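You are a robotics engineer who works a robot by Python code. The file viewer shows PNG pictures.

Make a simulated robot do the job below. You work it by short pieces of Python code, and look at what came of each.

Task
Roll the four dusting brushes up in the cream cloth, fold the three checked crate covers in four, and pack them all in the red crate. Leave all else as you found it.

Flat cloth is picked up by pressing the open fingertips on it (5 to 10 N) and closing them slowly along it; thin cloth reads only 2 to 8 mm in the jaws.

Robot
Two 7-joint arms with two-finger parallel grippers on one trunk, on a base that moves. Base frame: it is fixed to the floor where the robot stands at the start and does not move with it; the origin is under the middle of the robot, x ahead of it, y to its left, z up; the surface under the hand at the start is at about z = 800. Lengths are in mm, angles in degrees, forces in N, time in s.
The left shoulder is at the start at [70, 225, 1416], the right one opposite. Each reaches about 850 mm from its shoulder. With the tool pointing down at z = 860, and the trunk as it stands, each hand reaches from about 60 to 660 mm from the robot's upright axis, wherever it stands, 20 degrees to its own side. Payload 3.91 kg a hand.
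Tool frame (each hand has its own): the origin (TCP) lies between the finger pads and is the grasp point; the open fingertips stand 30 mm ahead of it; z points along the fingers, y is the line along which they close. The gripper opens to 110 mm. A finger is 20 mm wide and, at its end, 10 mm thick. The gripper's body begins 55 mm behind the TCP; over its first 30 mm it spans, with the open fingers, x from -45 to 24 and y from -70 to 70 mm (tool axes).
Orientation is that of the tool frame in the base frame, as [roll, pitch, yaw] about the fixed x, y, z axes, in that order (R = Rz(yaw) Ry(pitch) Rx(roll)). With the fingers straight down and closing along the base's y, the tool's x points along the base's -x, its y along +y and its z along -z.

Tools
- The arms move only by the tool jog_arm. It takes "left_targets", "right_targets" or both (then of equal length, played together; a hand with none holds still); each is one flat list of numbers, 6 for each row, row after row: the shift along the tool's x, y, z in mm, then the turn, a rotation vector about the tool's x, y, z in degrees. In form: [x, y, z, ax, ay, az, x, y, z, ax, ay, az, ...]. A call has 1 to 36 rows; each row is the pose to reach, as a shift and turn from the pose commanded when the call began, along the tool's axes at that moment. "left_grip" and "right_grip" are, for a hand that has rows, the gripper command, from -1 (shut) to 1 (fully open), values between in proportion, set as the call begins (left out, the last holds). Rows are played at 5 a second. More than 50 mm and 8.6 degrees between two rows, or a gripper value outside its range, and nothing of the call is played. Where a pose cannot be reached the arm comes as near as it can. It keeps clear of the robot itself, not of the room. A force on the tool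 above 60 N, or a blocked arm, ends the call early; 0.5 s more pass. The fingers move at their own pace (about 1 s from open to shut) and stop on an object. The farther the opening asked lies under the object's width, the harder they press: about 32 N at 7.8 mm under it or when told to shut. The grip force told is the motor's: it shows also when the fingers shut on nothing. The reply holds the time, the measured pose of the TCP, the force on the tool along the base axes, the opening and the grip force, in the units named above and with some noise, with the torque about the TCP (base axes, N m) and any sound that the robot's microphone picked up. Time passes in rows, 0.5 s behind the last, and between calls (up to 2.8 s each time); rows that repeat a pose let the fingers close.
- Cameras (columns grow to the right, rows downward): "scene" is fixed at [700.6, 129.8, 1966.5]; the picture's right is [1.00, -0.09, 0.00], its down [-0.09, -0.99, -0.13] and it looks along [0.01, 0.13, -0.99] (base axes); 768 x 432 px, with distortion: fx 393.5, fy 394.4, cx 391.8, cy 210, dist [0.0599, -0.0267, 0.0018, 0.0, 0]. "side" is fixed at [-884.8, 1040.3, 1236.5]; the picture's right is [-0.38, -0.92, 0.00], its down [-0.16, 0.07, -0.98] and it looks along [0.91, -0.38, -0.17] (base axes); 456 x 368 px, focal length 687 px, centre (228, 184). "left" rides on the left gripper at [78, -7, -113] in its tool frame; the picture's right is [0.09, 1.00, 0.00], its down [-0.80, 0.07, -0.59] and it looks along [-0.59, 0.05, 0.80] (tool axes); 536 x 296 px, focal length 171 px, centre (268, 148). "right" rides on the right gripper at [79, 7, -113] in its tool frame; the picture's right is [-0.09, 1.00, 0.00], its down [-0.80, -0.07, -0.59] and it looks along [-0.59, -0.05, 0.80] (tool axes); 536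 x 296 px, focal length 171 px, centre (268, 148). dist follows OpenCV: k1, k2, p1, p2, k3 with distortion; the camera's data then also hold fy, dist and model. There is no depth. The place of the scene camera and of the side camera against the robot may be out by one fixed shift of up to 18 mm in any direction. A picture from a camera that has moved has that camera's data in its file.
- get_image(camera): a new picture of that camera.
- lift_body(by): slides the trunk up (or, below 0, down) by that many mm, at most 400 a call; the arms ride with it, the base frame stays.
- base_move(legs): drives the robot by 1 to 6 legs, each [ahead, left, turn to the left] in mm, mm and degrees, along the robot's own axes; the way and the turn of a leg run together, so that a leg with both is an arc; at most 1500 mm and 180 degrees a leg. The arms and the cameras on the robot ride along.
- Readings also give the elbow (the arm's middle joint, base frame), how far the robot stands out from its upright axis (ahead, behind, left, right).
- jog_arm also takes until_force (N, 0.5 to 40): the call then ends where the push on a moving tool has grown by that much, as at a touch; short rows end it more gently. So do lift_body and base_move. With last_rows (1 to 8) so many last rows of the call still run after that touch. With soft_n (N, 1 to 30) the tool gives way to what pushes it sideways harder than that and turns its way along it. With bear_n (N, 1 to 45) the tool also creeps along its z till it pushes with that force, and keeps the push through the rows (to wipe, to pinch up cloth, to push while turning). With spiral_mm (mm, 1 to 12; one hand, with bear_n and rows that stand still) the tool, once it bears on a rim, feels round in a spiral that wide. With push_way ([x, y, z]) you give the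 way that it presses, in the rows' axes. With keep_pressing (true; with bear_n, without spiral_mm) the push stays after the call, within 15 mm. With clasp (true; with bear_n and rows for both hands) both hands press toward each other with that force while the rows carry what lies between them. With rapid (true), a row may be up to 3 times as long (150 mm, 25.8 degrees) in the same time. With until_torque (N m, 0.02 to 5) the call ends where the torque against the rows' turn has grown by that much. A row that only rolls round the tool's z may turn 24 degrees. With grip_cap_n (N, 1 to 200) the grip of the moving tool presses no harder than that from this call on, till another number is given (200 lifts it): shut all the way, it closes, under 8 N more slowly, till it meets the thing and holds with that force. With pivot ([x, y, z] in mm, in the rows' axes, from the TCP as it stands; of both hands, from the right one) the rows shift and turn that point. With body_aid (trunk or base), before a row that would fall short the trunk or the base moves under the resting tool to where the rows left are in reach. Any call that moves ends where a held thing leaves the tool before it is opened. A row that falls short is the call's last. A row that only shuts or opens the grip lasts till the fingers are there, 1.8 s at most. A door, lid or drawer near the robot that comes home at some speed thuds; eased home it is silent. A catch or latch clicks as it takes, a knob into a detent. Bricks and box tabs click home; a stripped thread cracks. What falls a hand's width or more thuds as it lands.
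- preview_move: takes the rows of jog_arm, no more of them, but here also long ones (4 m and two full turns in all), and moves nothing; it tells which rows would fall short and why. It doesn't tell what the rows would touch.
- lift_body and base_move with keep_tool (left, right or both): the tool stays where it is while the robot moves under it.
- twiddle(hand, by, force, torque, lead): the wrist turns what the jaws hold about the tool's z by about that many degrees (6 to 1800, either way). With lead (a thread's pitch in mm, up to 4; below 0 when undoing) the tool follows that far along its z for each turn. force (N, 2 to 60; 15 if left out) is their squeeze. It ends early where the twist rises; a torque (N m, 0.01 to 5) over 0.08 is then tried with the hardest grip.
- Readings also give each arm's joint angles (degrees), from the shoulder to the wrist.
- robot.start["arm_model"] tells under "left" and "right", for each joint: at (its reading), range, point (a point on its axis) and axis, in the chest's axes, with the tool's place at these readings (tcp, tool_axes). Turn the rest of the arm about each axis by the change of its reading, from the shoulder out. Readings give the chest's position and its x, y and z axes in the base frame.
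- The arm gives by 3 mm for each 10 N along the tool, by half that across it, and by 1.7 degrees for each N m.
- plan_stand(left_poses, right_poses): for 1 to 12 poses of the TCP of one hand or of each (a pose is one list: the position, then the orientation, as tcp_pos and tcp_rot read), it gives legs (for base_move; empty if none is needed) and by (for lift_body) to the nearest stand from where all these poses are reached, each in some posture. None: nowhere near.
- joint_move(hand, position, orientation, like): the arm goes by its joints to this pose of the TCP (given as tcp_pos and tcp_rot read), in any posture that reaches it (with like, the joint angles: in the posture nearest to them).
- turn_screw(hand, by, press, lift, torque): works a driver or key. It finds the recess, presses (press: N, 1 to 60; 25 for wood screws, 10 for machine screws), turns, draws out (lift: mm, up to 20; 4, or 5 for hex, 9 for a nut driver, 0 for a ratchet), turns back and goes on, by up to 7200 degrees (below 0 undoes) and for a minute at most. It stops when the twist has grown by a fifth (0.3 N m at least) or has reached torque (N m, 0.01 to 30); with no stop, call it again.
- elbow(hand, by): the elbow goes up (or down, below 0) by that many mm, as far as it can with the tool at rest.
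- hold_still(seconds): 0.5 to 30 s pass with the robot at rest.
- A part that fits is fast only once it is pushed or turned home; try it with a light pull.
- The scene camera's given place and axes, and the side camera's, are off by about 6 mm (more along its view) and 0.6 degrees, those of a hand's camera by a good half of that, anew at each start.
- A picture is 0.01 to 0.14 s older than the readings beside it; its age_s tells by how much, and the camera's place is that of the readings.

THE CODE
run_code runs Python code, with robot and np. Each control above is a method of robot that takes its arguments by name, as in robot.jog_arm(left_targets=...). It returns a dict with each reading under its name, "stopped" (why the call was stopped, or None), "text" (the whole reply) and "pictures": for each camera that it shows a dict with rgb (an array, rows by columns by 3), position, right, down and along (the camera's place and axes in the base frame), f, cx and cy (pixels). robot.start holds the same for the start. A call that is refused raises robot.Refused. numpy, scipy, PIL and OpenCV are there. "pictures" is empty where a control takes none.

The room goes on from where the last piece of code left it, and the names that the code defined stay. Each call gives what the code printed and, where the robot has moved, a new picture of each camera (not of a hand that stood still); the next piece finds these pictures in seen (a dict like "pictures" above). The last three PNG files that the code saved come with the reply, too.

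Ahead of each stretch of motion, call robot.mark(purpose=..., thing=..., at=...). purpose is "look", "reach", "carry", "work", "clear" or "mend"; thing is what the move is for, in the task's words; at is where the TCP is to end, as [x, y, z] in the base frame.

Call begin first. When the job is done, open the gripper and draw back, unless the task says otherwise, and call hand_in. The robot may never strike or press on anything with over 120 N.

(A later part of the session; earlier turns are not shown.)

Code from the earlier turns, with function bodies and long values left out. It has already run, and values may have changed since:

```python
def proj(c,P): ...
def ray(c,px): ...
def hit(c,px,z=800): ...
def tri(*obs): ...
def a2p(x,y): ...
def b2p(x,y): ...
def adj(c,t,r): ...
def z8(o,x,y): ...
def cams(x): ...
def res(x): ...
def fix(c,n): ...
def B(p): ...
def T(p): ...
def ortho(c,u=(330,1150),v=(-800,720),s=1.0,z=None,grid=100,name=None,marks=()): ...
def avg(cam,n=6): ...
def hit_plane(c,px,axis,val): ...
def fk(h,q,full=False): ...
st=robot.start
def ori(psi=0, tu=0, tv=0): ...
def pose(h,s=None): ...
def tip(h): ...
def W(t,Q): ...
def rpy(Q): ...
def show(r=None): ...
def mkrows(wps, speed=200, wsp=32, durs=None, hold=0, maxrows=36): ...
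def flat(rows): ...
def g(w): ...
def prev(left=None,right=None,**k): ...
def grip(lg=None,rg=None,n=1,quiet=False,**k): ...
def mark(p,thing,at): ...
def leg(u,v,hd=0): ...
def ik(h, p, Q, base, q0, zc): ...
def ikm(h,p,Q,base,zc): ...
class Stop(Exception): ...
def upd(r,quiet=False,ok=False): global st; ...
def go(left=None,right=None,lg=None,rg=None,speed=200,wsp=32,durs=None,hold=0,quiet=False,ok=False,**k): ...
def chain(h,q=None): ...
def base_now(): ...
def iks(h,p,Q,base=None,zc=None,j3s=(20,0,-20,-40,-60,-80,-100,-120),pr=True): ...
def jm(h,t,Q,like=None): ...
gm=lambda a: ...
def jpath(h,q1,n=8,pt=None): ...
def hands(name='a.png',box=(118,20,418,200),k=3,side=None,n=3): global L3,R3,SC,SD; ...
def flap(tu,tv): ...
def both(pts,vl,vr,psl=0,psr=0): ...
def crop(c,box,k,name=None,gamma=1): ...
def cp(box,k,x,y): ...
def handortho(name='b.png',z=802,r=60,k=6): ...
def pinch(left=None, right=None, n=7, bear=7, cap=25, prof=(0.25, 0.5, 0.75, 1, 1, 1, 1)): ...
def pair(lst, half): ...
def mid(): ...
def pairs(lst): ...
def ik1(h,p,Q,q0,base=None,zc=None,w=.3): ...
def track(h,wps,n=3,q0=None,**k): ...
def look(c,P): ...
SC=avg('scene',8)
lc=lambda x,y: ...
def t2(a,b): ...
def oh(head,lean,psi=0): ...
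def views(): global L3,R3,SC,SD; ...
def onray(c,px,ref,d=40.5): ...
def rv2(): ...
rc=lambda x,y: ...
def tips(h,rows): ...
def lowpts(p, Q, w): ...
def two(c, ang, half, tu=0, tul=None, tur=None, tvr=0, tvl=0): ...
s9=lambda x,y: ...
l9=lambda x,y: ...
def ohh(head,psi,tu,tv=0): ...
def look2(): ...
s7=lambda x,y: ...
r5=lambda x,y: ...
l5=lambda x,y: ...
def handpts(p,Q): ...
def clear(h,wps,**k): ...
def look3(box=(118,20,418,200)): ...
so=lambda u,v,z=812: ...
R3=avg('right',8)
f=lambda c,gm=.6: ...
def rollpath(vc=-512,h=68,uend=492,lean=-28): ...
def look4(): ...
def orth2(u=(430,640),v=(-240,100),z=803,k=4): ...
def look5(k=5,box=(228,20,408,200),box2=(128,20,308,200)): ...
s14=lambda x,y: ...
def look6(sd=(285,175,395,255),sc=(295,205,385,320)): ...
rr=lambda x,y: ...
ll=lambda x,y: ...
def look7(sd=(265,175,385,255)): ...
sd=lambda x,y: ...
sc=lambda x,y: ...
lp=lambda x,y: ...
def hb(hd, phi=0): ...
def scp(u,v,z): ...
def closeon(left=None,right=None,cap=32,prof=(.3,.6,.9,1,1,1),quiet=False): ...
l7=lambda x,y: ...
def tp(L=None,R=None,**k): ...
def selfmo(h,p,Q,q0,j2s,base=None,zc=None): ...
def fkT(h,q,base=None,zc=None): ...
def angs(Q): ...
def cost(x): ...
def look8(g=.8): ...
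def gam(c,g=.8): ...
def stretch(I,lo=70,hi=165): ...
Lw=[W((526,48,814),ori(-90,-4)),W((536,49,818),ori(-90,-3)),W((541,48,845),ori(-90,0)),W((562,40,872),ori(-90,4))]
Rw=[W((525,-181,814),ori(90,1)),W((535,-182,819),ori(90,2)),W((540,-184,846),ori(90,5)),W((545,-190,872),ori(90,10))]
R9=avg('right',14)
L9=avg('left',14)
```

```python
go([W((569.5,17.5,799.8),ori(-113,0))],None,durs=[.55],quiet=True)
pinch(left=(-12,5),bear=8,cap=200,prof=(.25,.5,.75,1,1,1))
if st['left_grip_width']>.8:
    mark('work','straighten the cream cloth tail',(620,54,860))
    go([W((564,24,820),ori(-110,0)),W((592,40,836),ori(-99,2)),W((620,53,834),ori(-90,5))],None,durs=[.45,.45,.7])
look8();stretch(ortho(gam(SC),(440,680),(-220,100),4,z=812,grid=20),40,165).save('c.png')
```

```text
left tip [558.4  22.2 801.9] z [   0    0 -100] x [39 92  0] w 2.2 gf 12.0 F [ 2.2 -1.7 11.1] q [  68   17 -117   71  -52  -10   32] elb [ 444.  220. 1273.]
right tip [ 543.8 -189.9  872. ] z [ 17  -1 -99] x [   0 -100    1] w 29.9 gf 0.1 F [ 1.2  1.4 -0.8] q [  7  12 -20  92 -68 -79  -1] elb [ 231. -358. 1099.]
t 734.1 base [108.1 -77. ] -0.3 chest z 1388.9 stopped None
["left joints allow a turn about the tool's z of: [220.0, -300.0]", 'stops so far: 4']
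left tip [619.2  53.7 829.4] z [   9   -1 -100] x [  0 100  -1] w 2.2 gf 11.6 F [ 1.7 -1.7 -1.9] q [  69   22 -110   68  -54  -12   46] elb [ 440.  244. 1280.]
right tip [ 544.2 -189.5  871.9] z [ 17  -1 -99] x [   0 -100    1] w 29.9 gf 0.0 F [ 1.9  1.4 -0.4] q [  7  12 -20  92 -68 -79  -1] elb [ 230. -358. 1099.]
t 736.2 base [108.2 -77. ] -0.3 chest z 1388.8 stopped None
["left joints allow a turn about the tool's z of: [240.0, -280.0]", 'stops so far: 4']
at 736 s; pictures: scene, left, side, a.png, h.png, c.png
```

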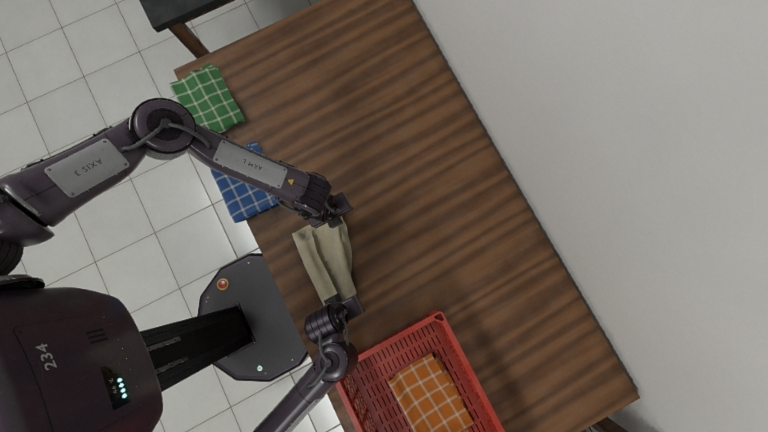

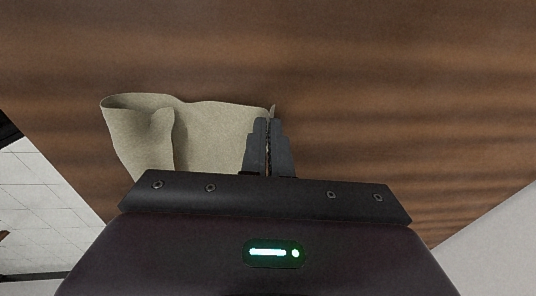

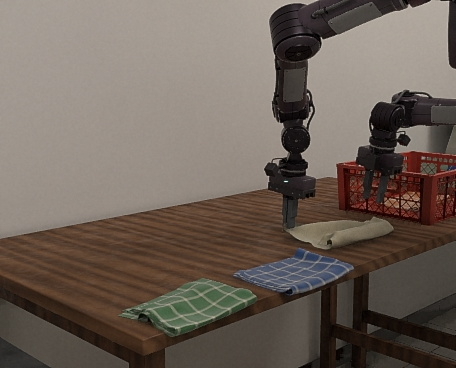

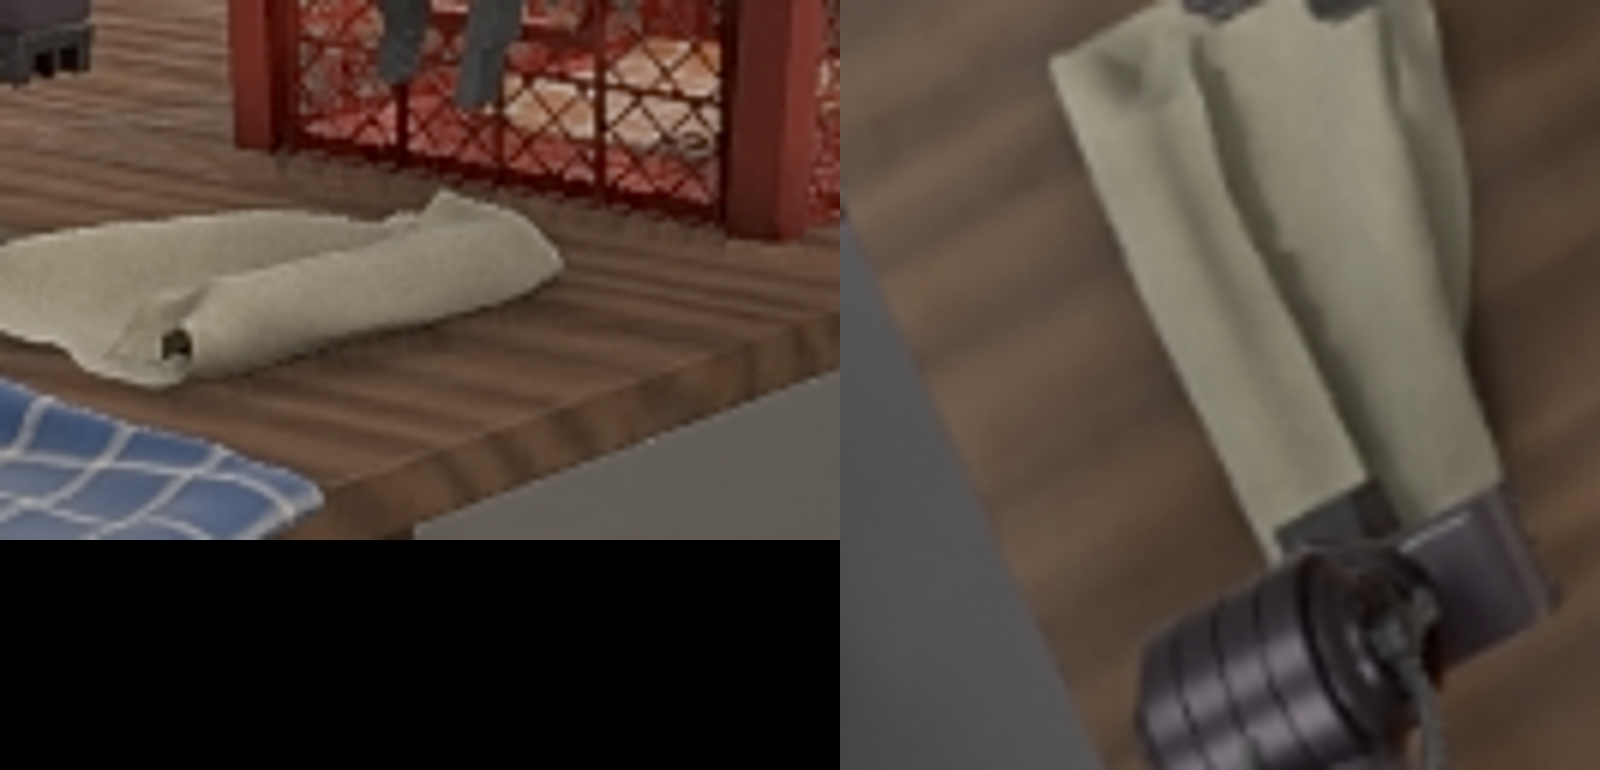

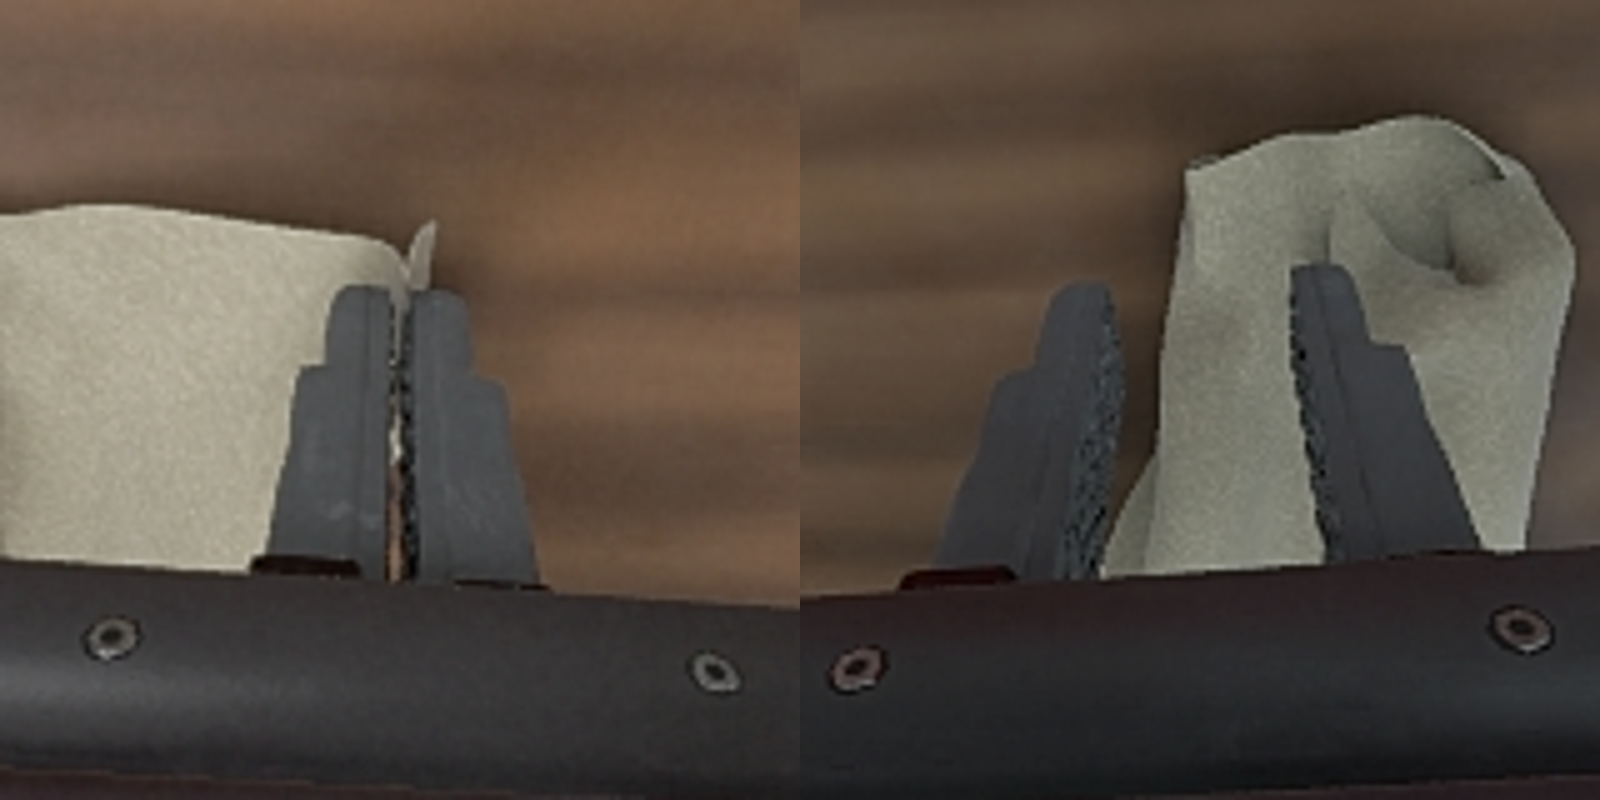

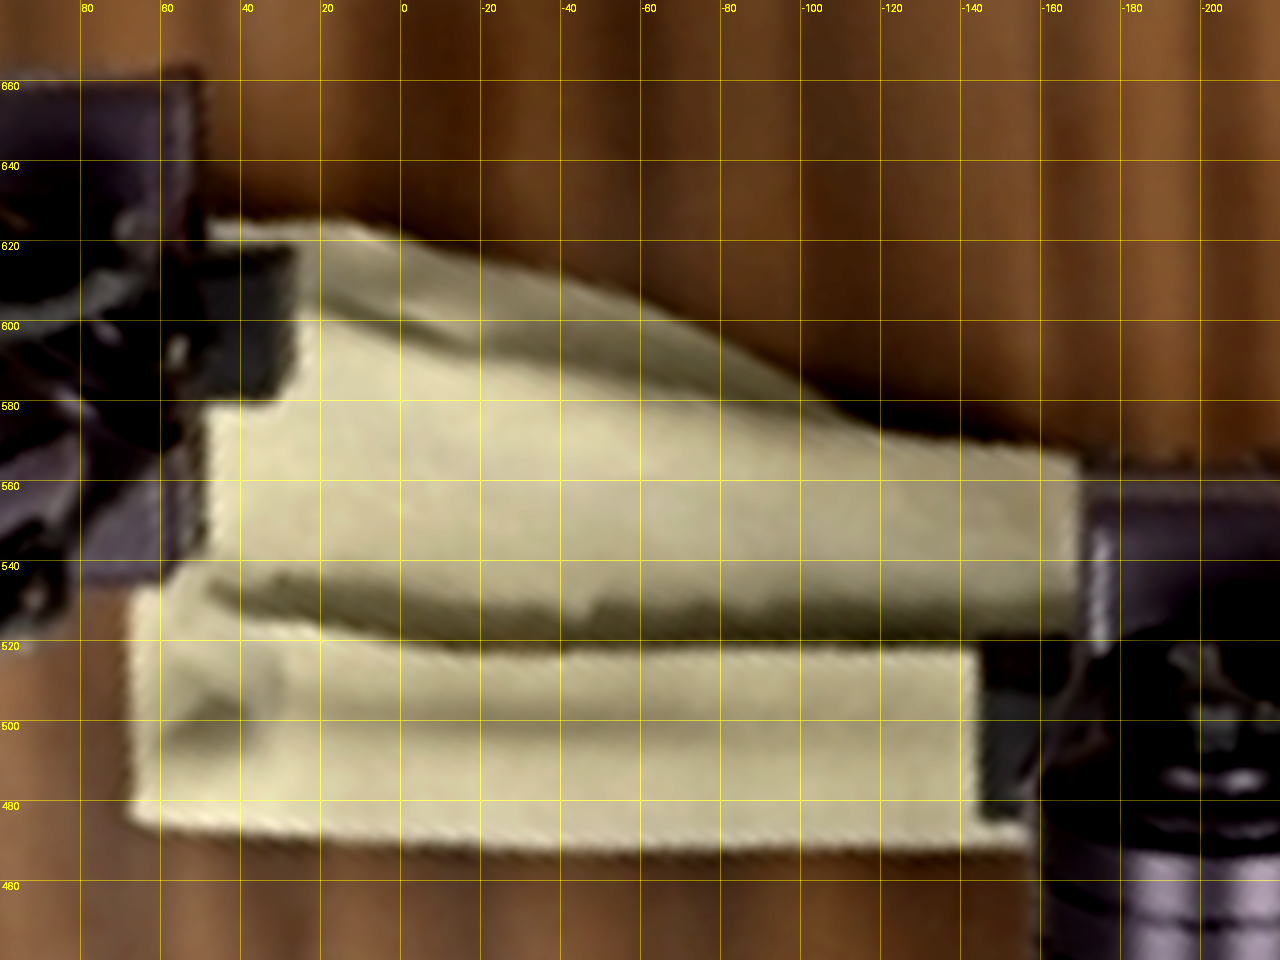

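```python
mark('reach','cream cloth tail, right corner',(590,-165,865))
go(None,[W((592,-168,838),ori(90,0))],rg=40,durs=[.8],quiet=True)
R9=avg('right',14)
stretch(crop(R9,(240,62,400,178),9),50,190).save('a.png')
stretch(ortho(R9,(480,640),(-230,-60),6,z=804,grid=20),50,190).save('b.png')
```

```text
at 737 s; pictures: scene, right, side, a.png, b.png
```

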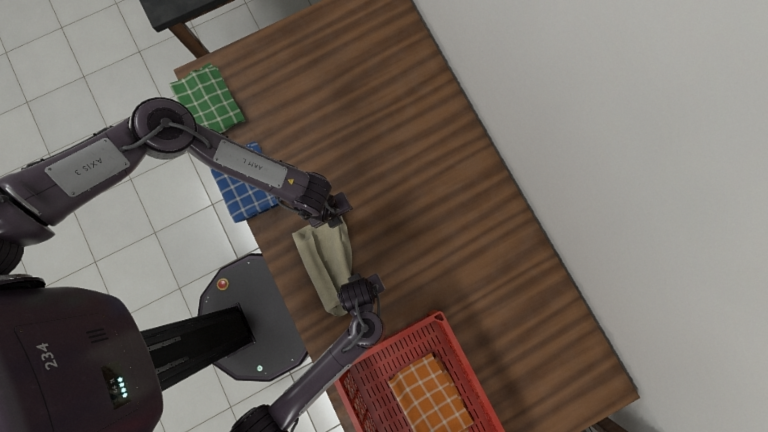

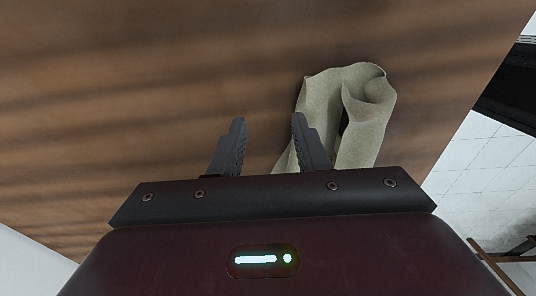

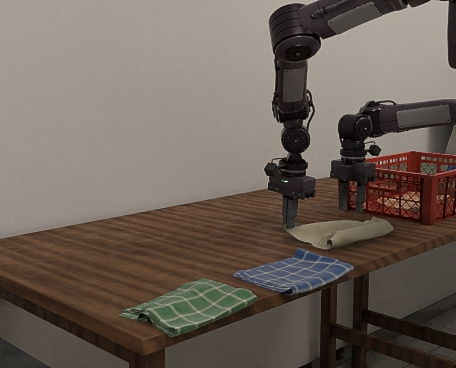

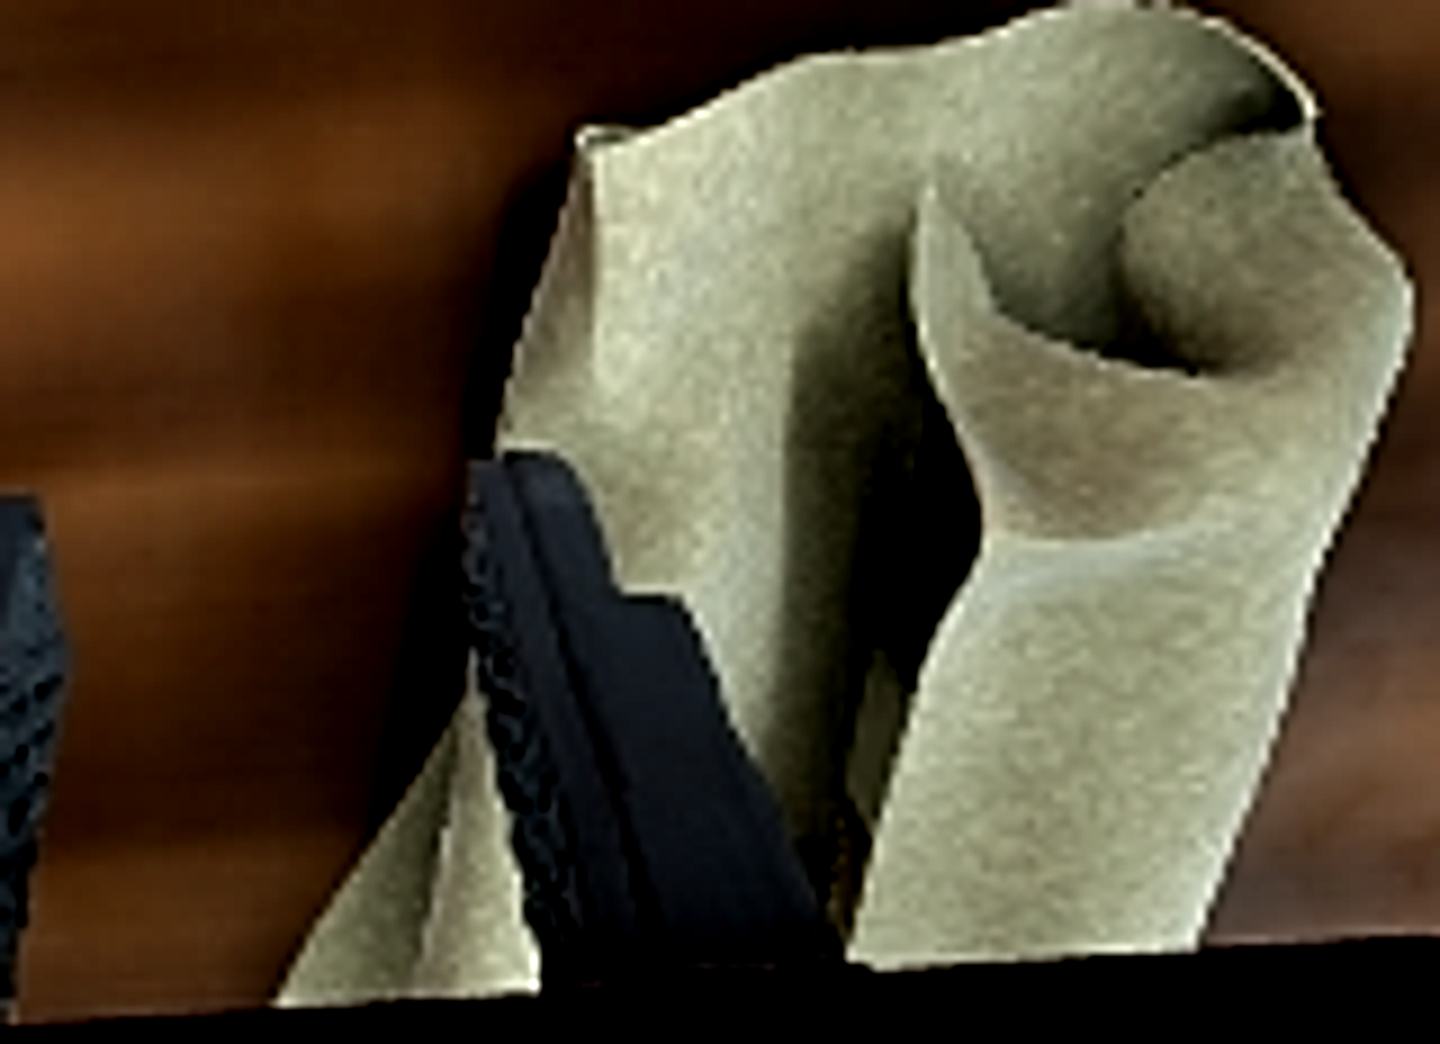

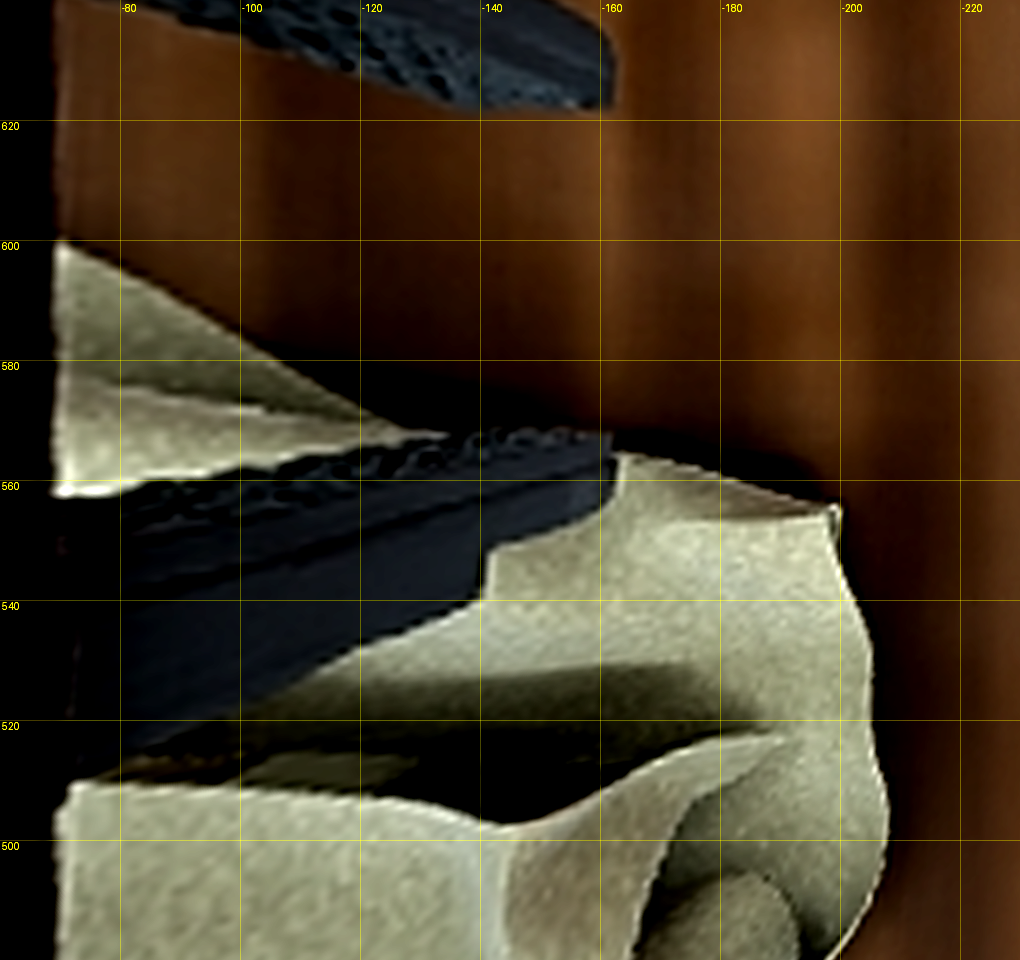

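```python
mark('work','straighten the cream cloth tail',(647,-118,830))
Lw=[W((622,53,824),ori(-90,5)),W((625,52,817),ori(-90,5)),W((626,51,814),ori(-90,5))]
Rw=[W((592,-125,836),ori(90,4)),W((586,-105,816),ori(90,6)),W((583,-104,801),ori(90,6))]
print(tp(Lw,Rw));print(tp(None,Rw+[W((652,-118,801),ori(90,10))]))
go(Lw,Rw,rg=0,durs=[.5,.4,.55])
views();stretch(crop(R3,(200,62,400,178),7),50,190).save('a.png')
```

```text
(4, 'every row is in reach')
(6, 'every row is in reach')
left tip [625.3  51.1 814.3] z [   9    0 -100] x [  0 100   0] w 2.2 gf 12.1 F [ 1.9 -1.5 -0.9] q [  67   19 -110   63  -52  -11   45] elb [ 441.  230. 1271.]
right tip [ 583.5 -104.   802.6] z [ 10   0 -99] x [   0 -100    0] w 0.0 gf 25.0 F [ 1.6 -0.4  4. ] q [ 24   6 -41  64 -46 -68  -8] elb [ 309. -319. 1121.]
t 739.2 base [108.2 -77. ] -0.3 chest z 1388.9 stopped None
["left joints allow a turn about the tool's z of: [240.0, -270.0]", "right joints allow a turn about the tool's z of: [140.0, -250.0]", 'stops so far: 4']
at 739 s; pictures: scene, right, left, side, a.png
```

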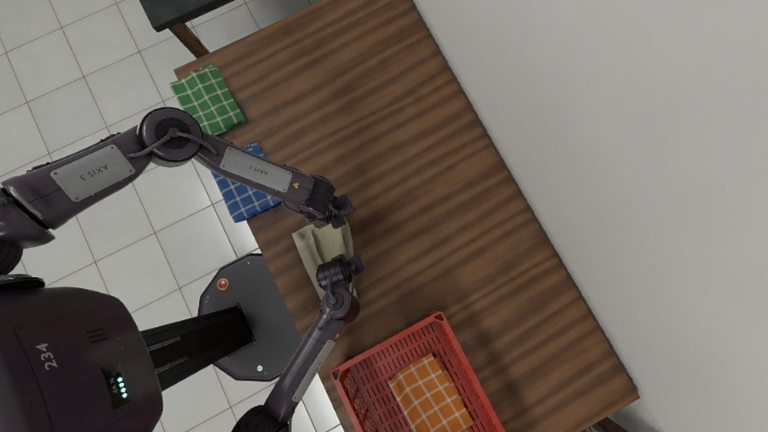

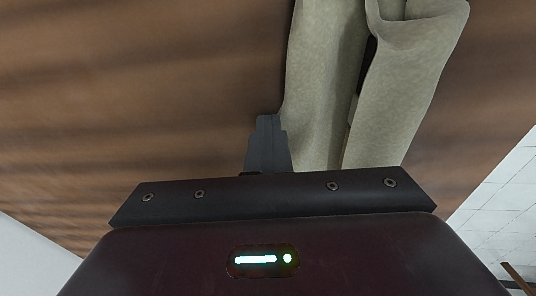

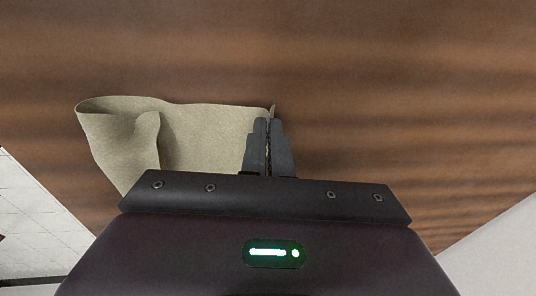

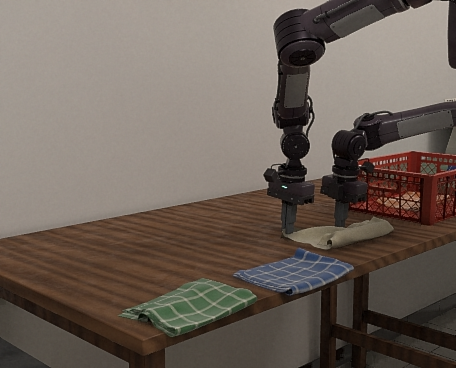

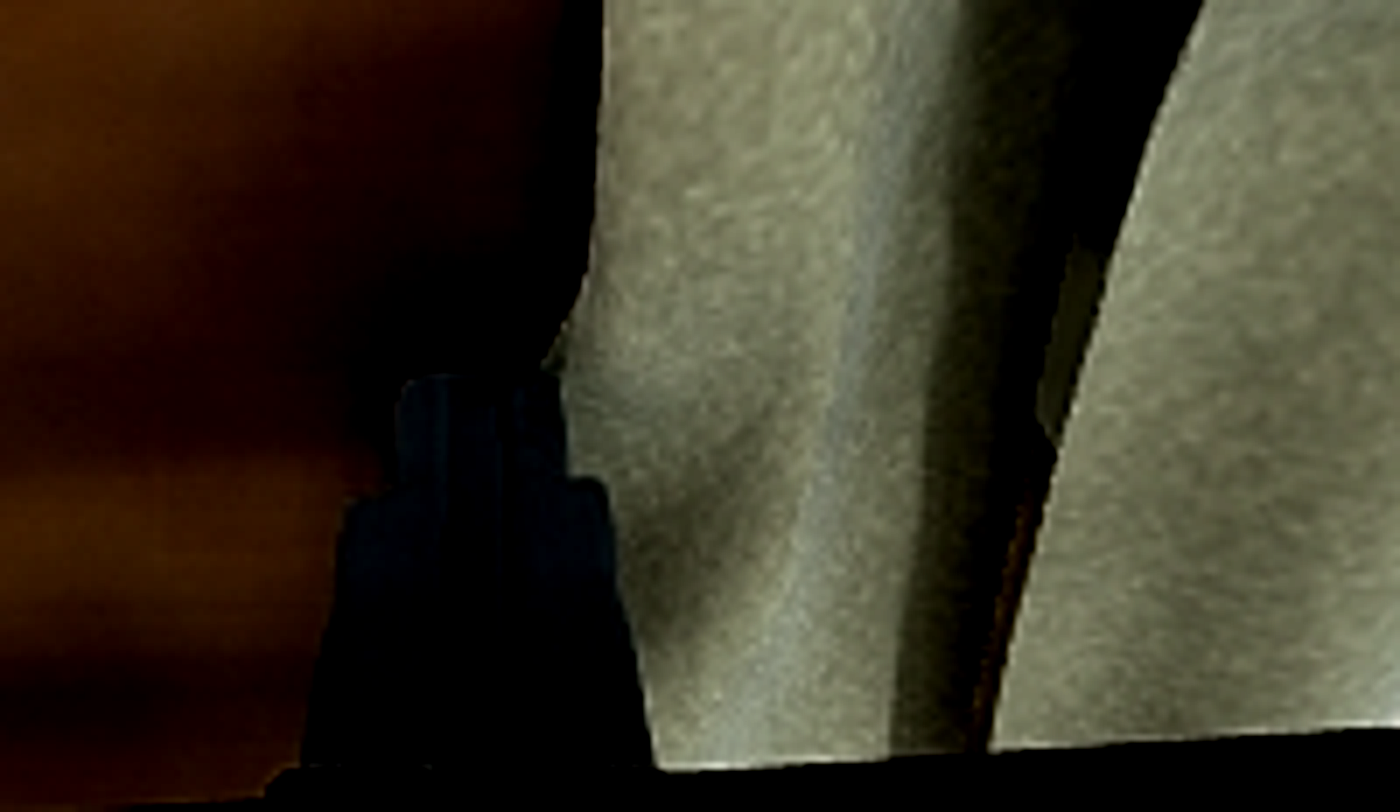

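```python
go(None,[W((589,-100,816),ori(90,5)),W((593.5,-92,813),ori(90,4)),W((593.5,-91,802),ori(90,4))],durs=[.35,.3,.45])
views();stretch(crop(R3,(200,62,400,178),7),30,190).save('a.png')
```

```text
left tip [625.4  51.3 814.4] z [   9    0 -100] x [  0 100   0] w 2.2 gf 11.6 F [ 1.9 -1.1 -1.4] q [  67   20 -110   63  -52  -11   45] elb [ 441.  230. 1271.]
right tip [593.3 -91.3 801.8] z [   7    0 -100] x [   0 -100    0] w 0.0 gf 24.6 F [1.6 1.1 2.9] q [ 27   2 -40  58 -46 -68  -9] elb [ 323. -301. 1127.]
t 740.8 base [108.2 -77. ] -0.3 chest z 1388.9 stopped None
["right joints allow a turn about the tool's z of: [120.0, -250.0]", 'stops so far: 4']
at 741 s; pictures: scene, right, side, a.png
```

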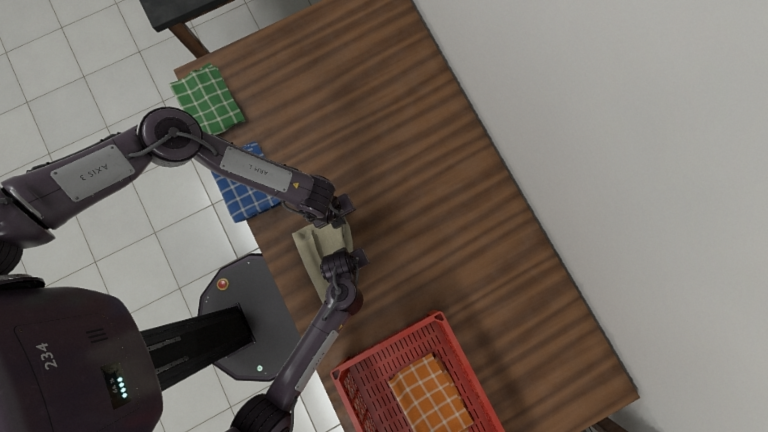

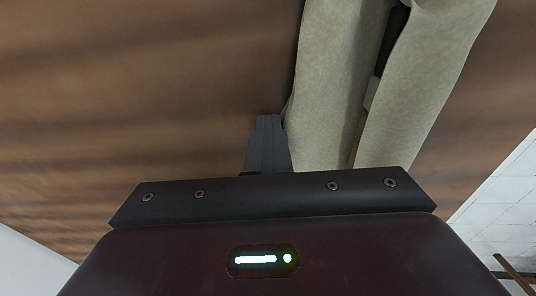

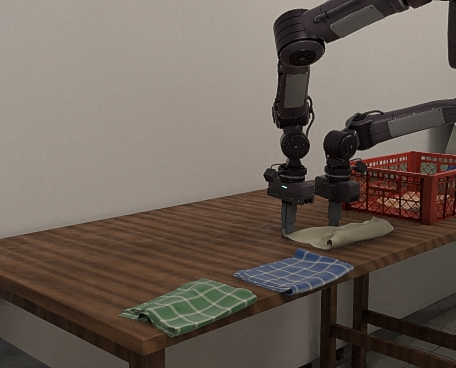

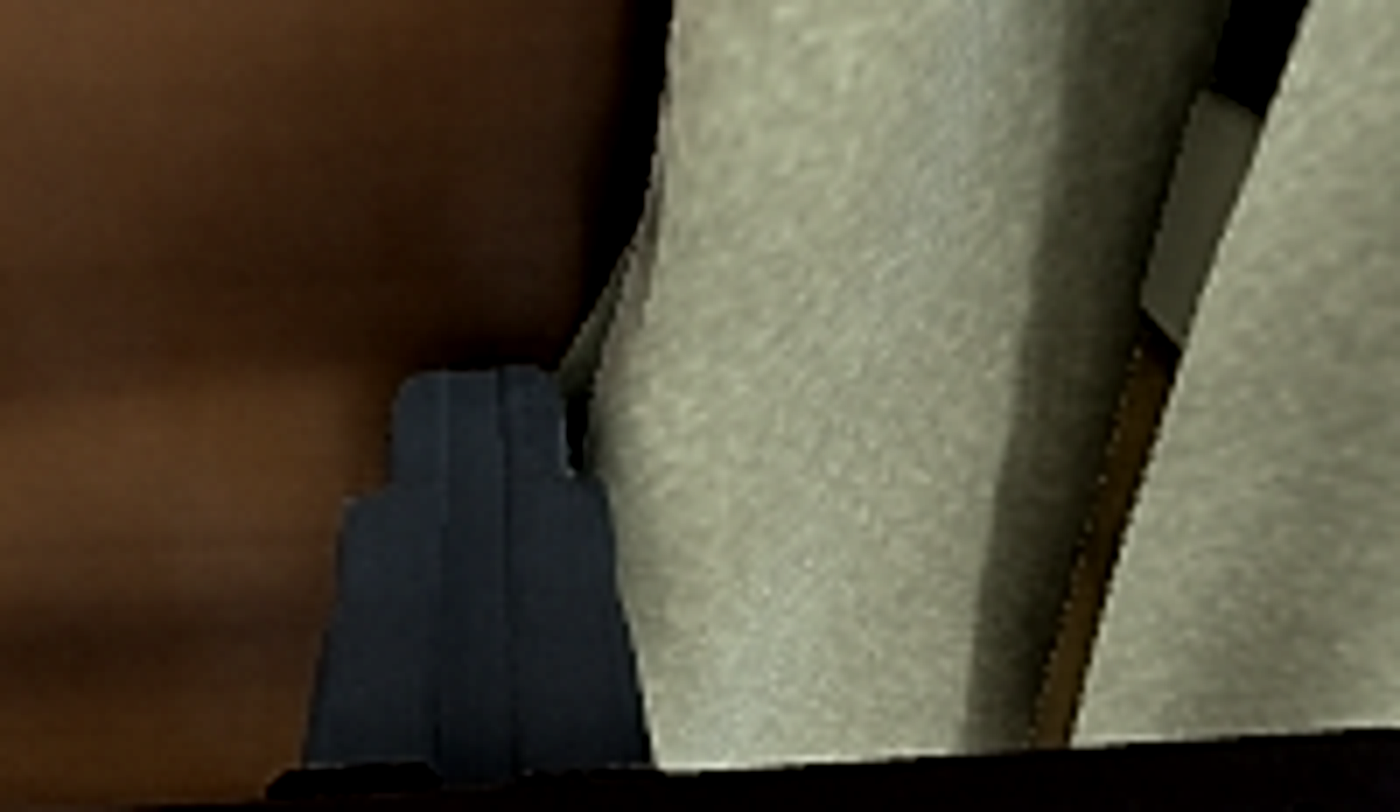

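```python
go(None,[W((598,-92,801.5),ori(90,4)),W((656,-99,801.5),ori(90,8))],durs=[.4,1.0],bear_n=6)
look8();stretch(ortho(gam(SC),(440,690),(-220,100),4,z=808,grid=20),40,165).save('c.png')
stretch(ortho(R3,(470,690),(-230,-60),5,z=804,grid=20),40,190).save('b.png')
```

```text
left tip [625.3  51.3 814.3] z [   9    0 -100] x [  0 100   0] w 2.2 gf 11.9 F [ 2.  -1.2 -1.3] q [  67   20 -110   63  -52  -11   45] elb [ 441.  230. 1271.]
right tip [655.1 -98.2 802.3] z [ 14   0 -99] x [   0 -100    0] w 0.0 gf 24.9 F [-0.5  2.8  3.2] q [ 35   0 -43  45 -39 -60 -16] elb [ 360. -289. 1153.]
t 742.6 base [108.2 -77. ] -0.3 chest z 1388.8 stopped None
["right joints allow a turn about the tool's z of: [90.0, -240.0]", 'stops so far: 4']
at 743 s; pictures: scene, right, side, h.png, c.png, b.png
```

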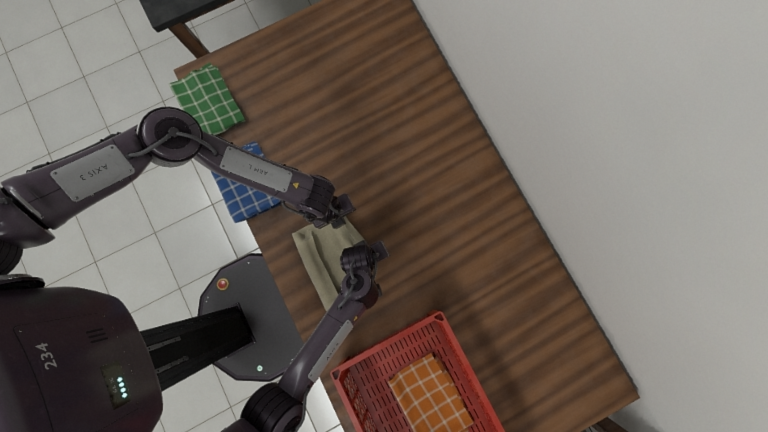

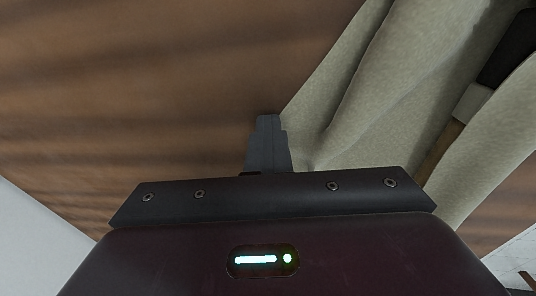

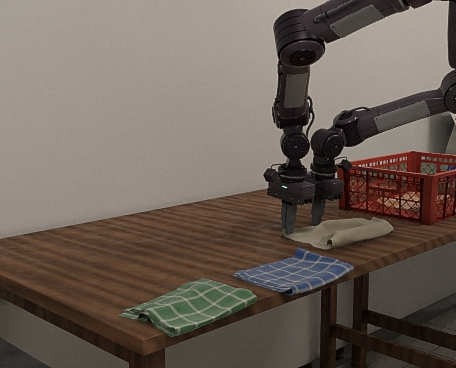

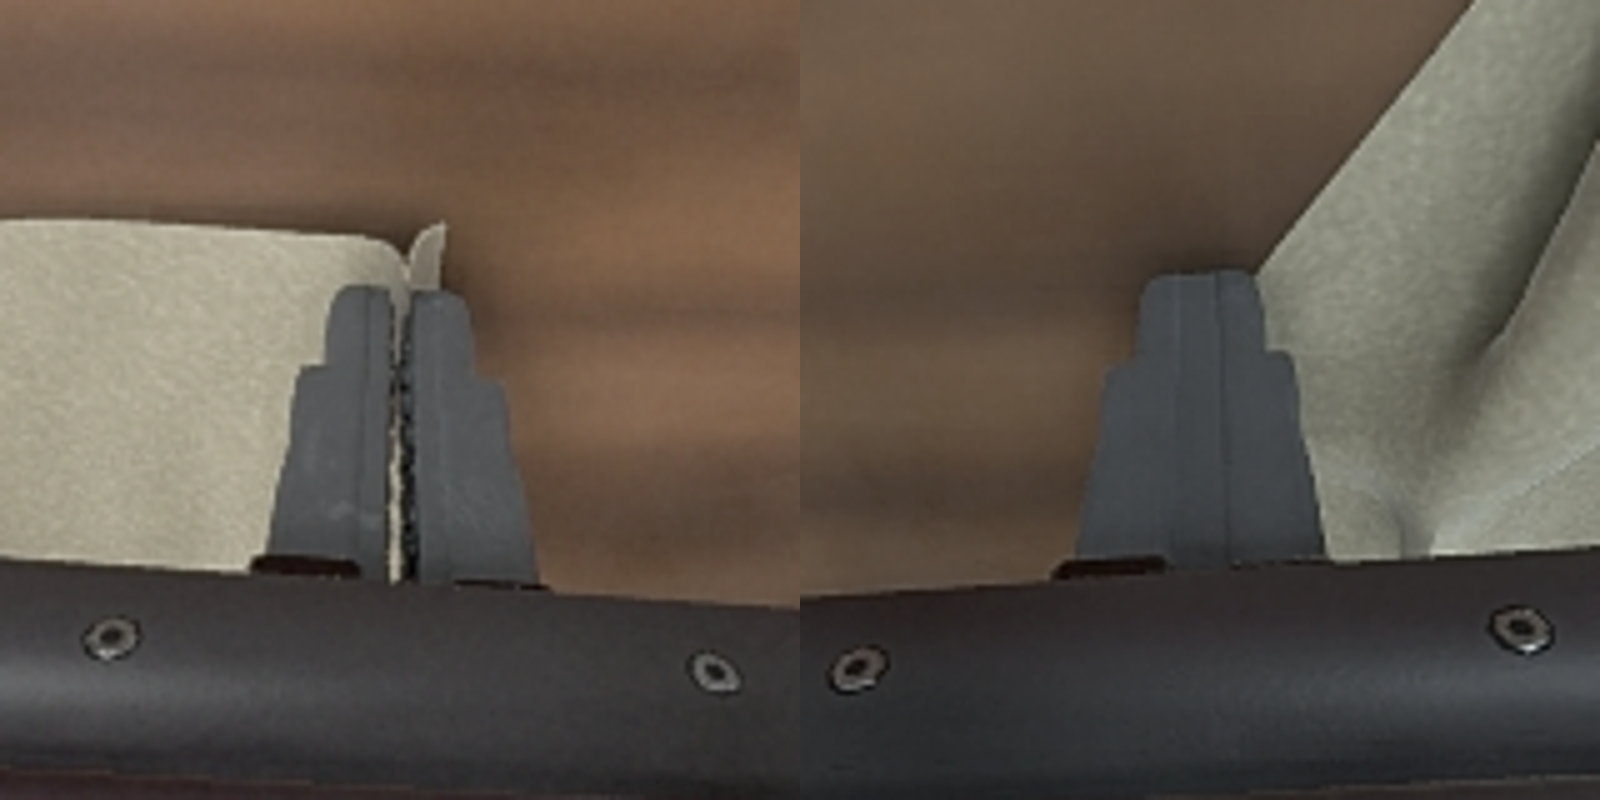

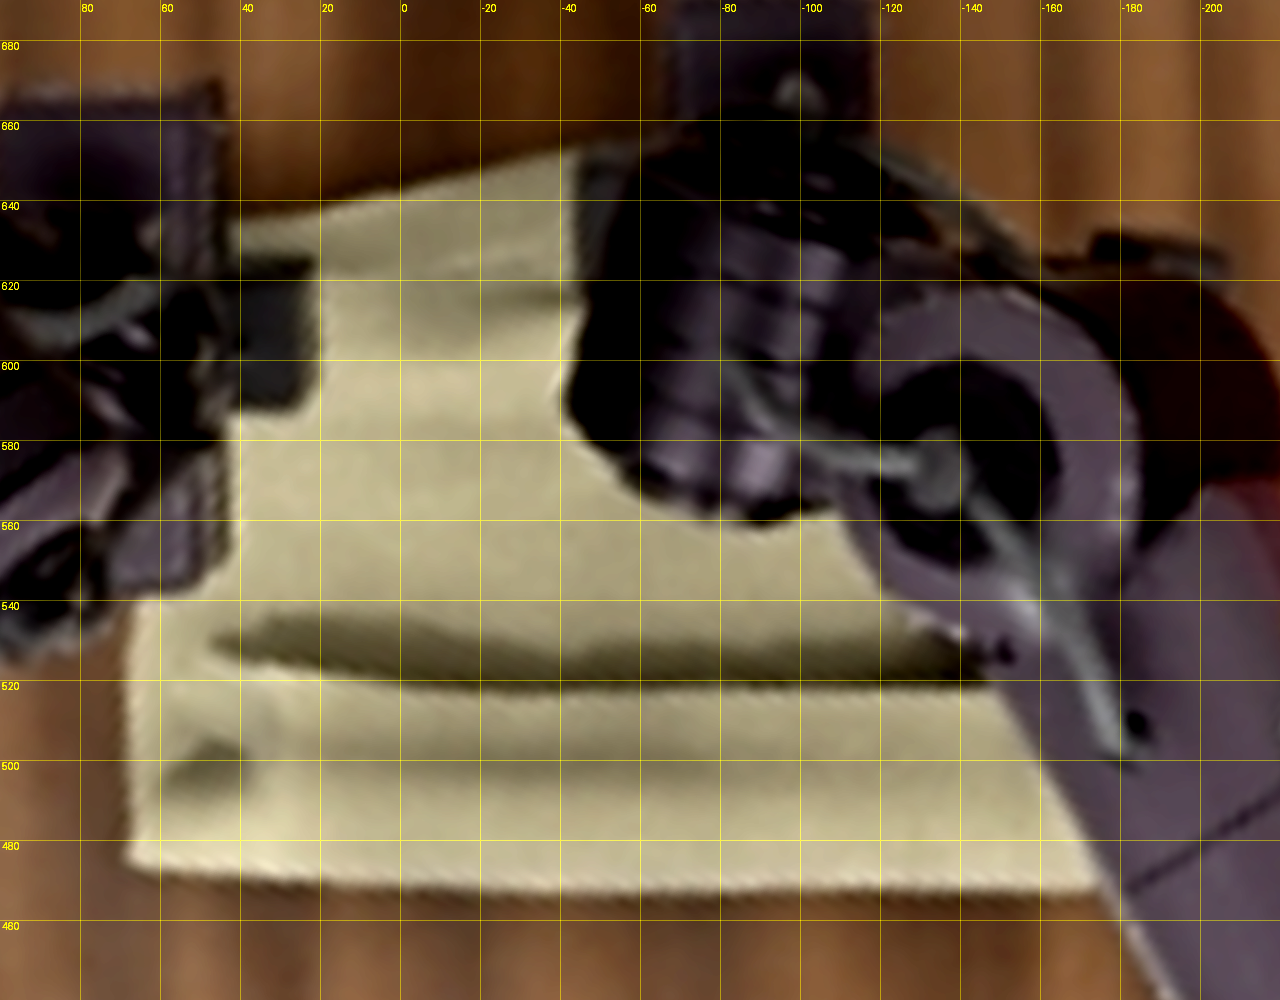

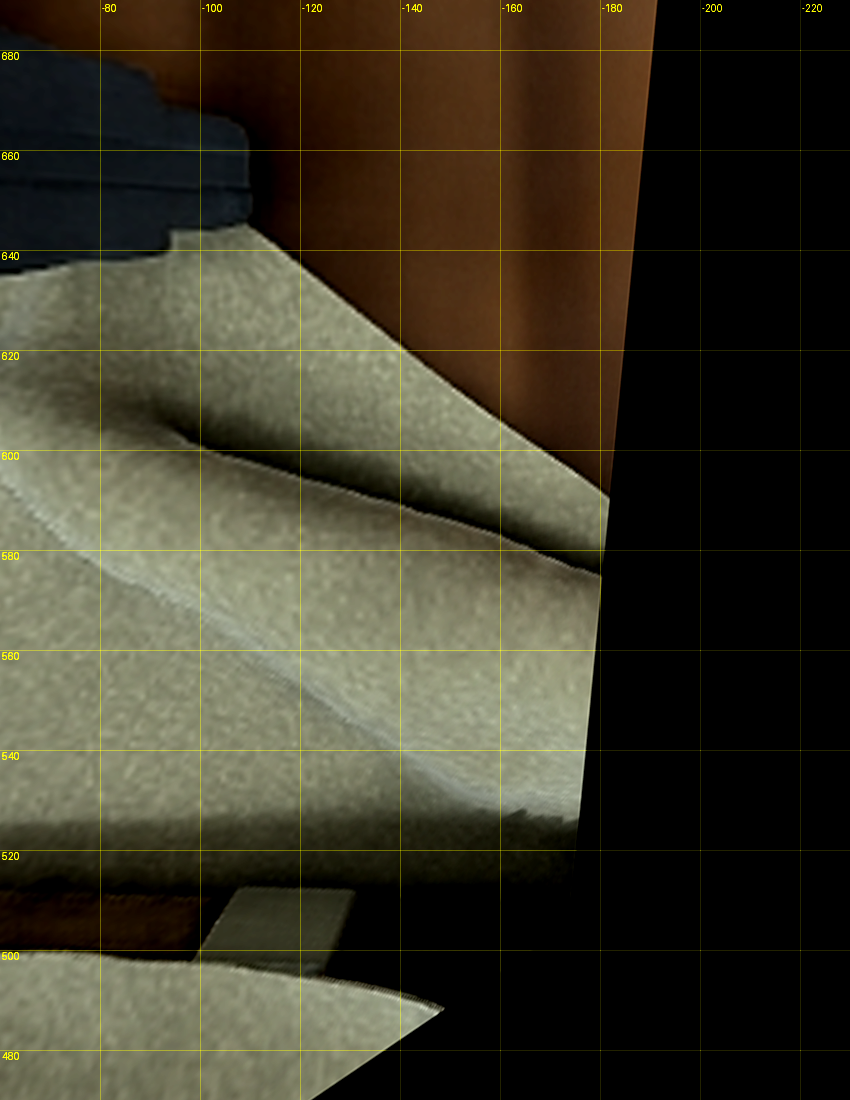

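```python
go(None,[W((652,-103,818),ori(90,8)),W((622,-150,826),ori(90,6)),W((604,-167,816),ori(90,4)),W((603,-168,803),ori(90,4))],durs=[.3,.4,.3,.45])
views();stretch(ortho(R3,(500,690),(-230,-60),5,z=804,grid=20),40,190).save('b.png')
```

```text
left tip [625.4  50.9 814. ] z [   9    0 -100] x [  0 100   0] w 2.2 gf 12.2 F [ 1.4 -1.1 -1.5] q [  67   19 -110   63  -52  -11   45] elb [ 440.  229. 1271.]
right tip [ 603.4 -168.7  802.3] z [   7    0 -100] x [   0 -100    0] w 0.0 gf 24.6 F [ 1.1 -0.1  1.8] q [ 24  10 -34  63 -52 -65 -10] elb [ 313. -344. 1125.]
t 744.6 base [108.2 -77. ] -0.3 chest z 1388.8 stopped None
["right joints allow a turn about the tool's z of: [170.0, -240.0]", 'stops so far: 4']
at 745 s; pictures: scene, right, side, b.png
```

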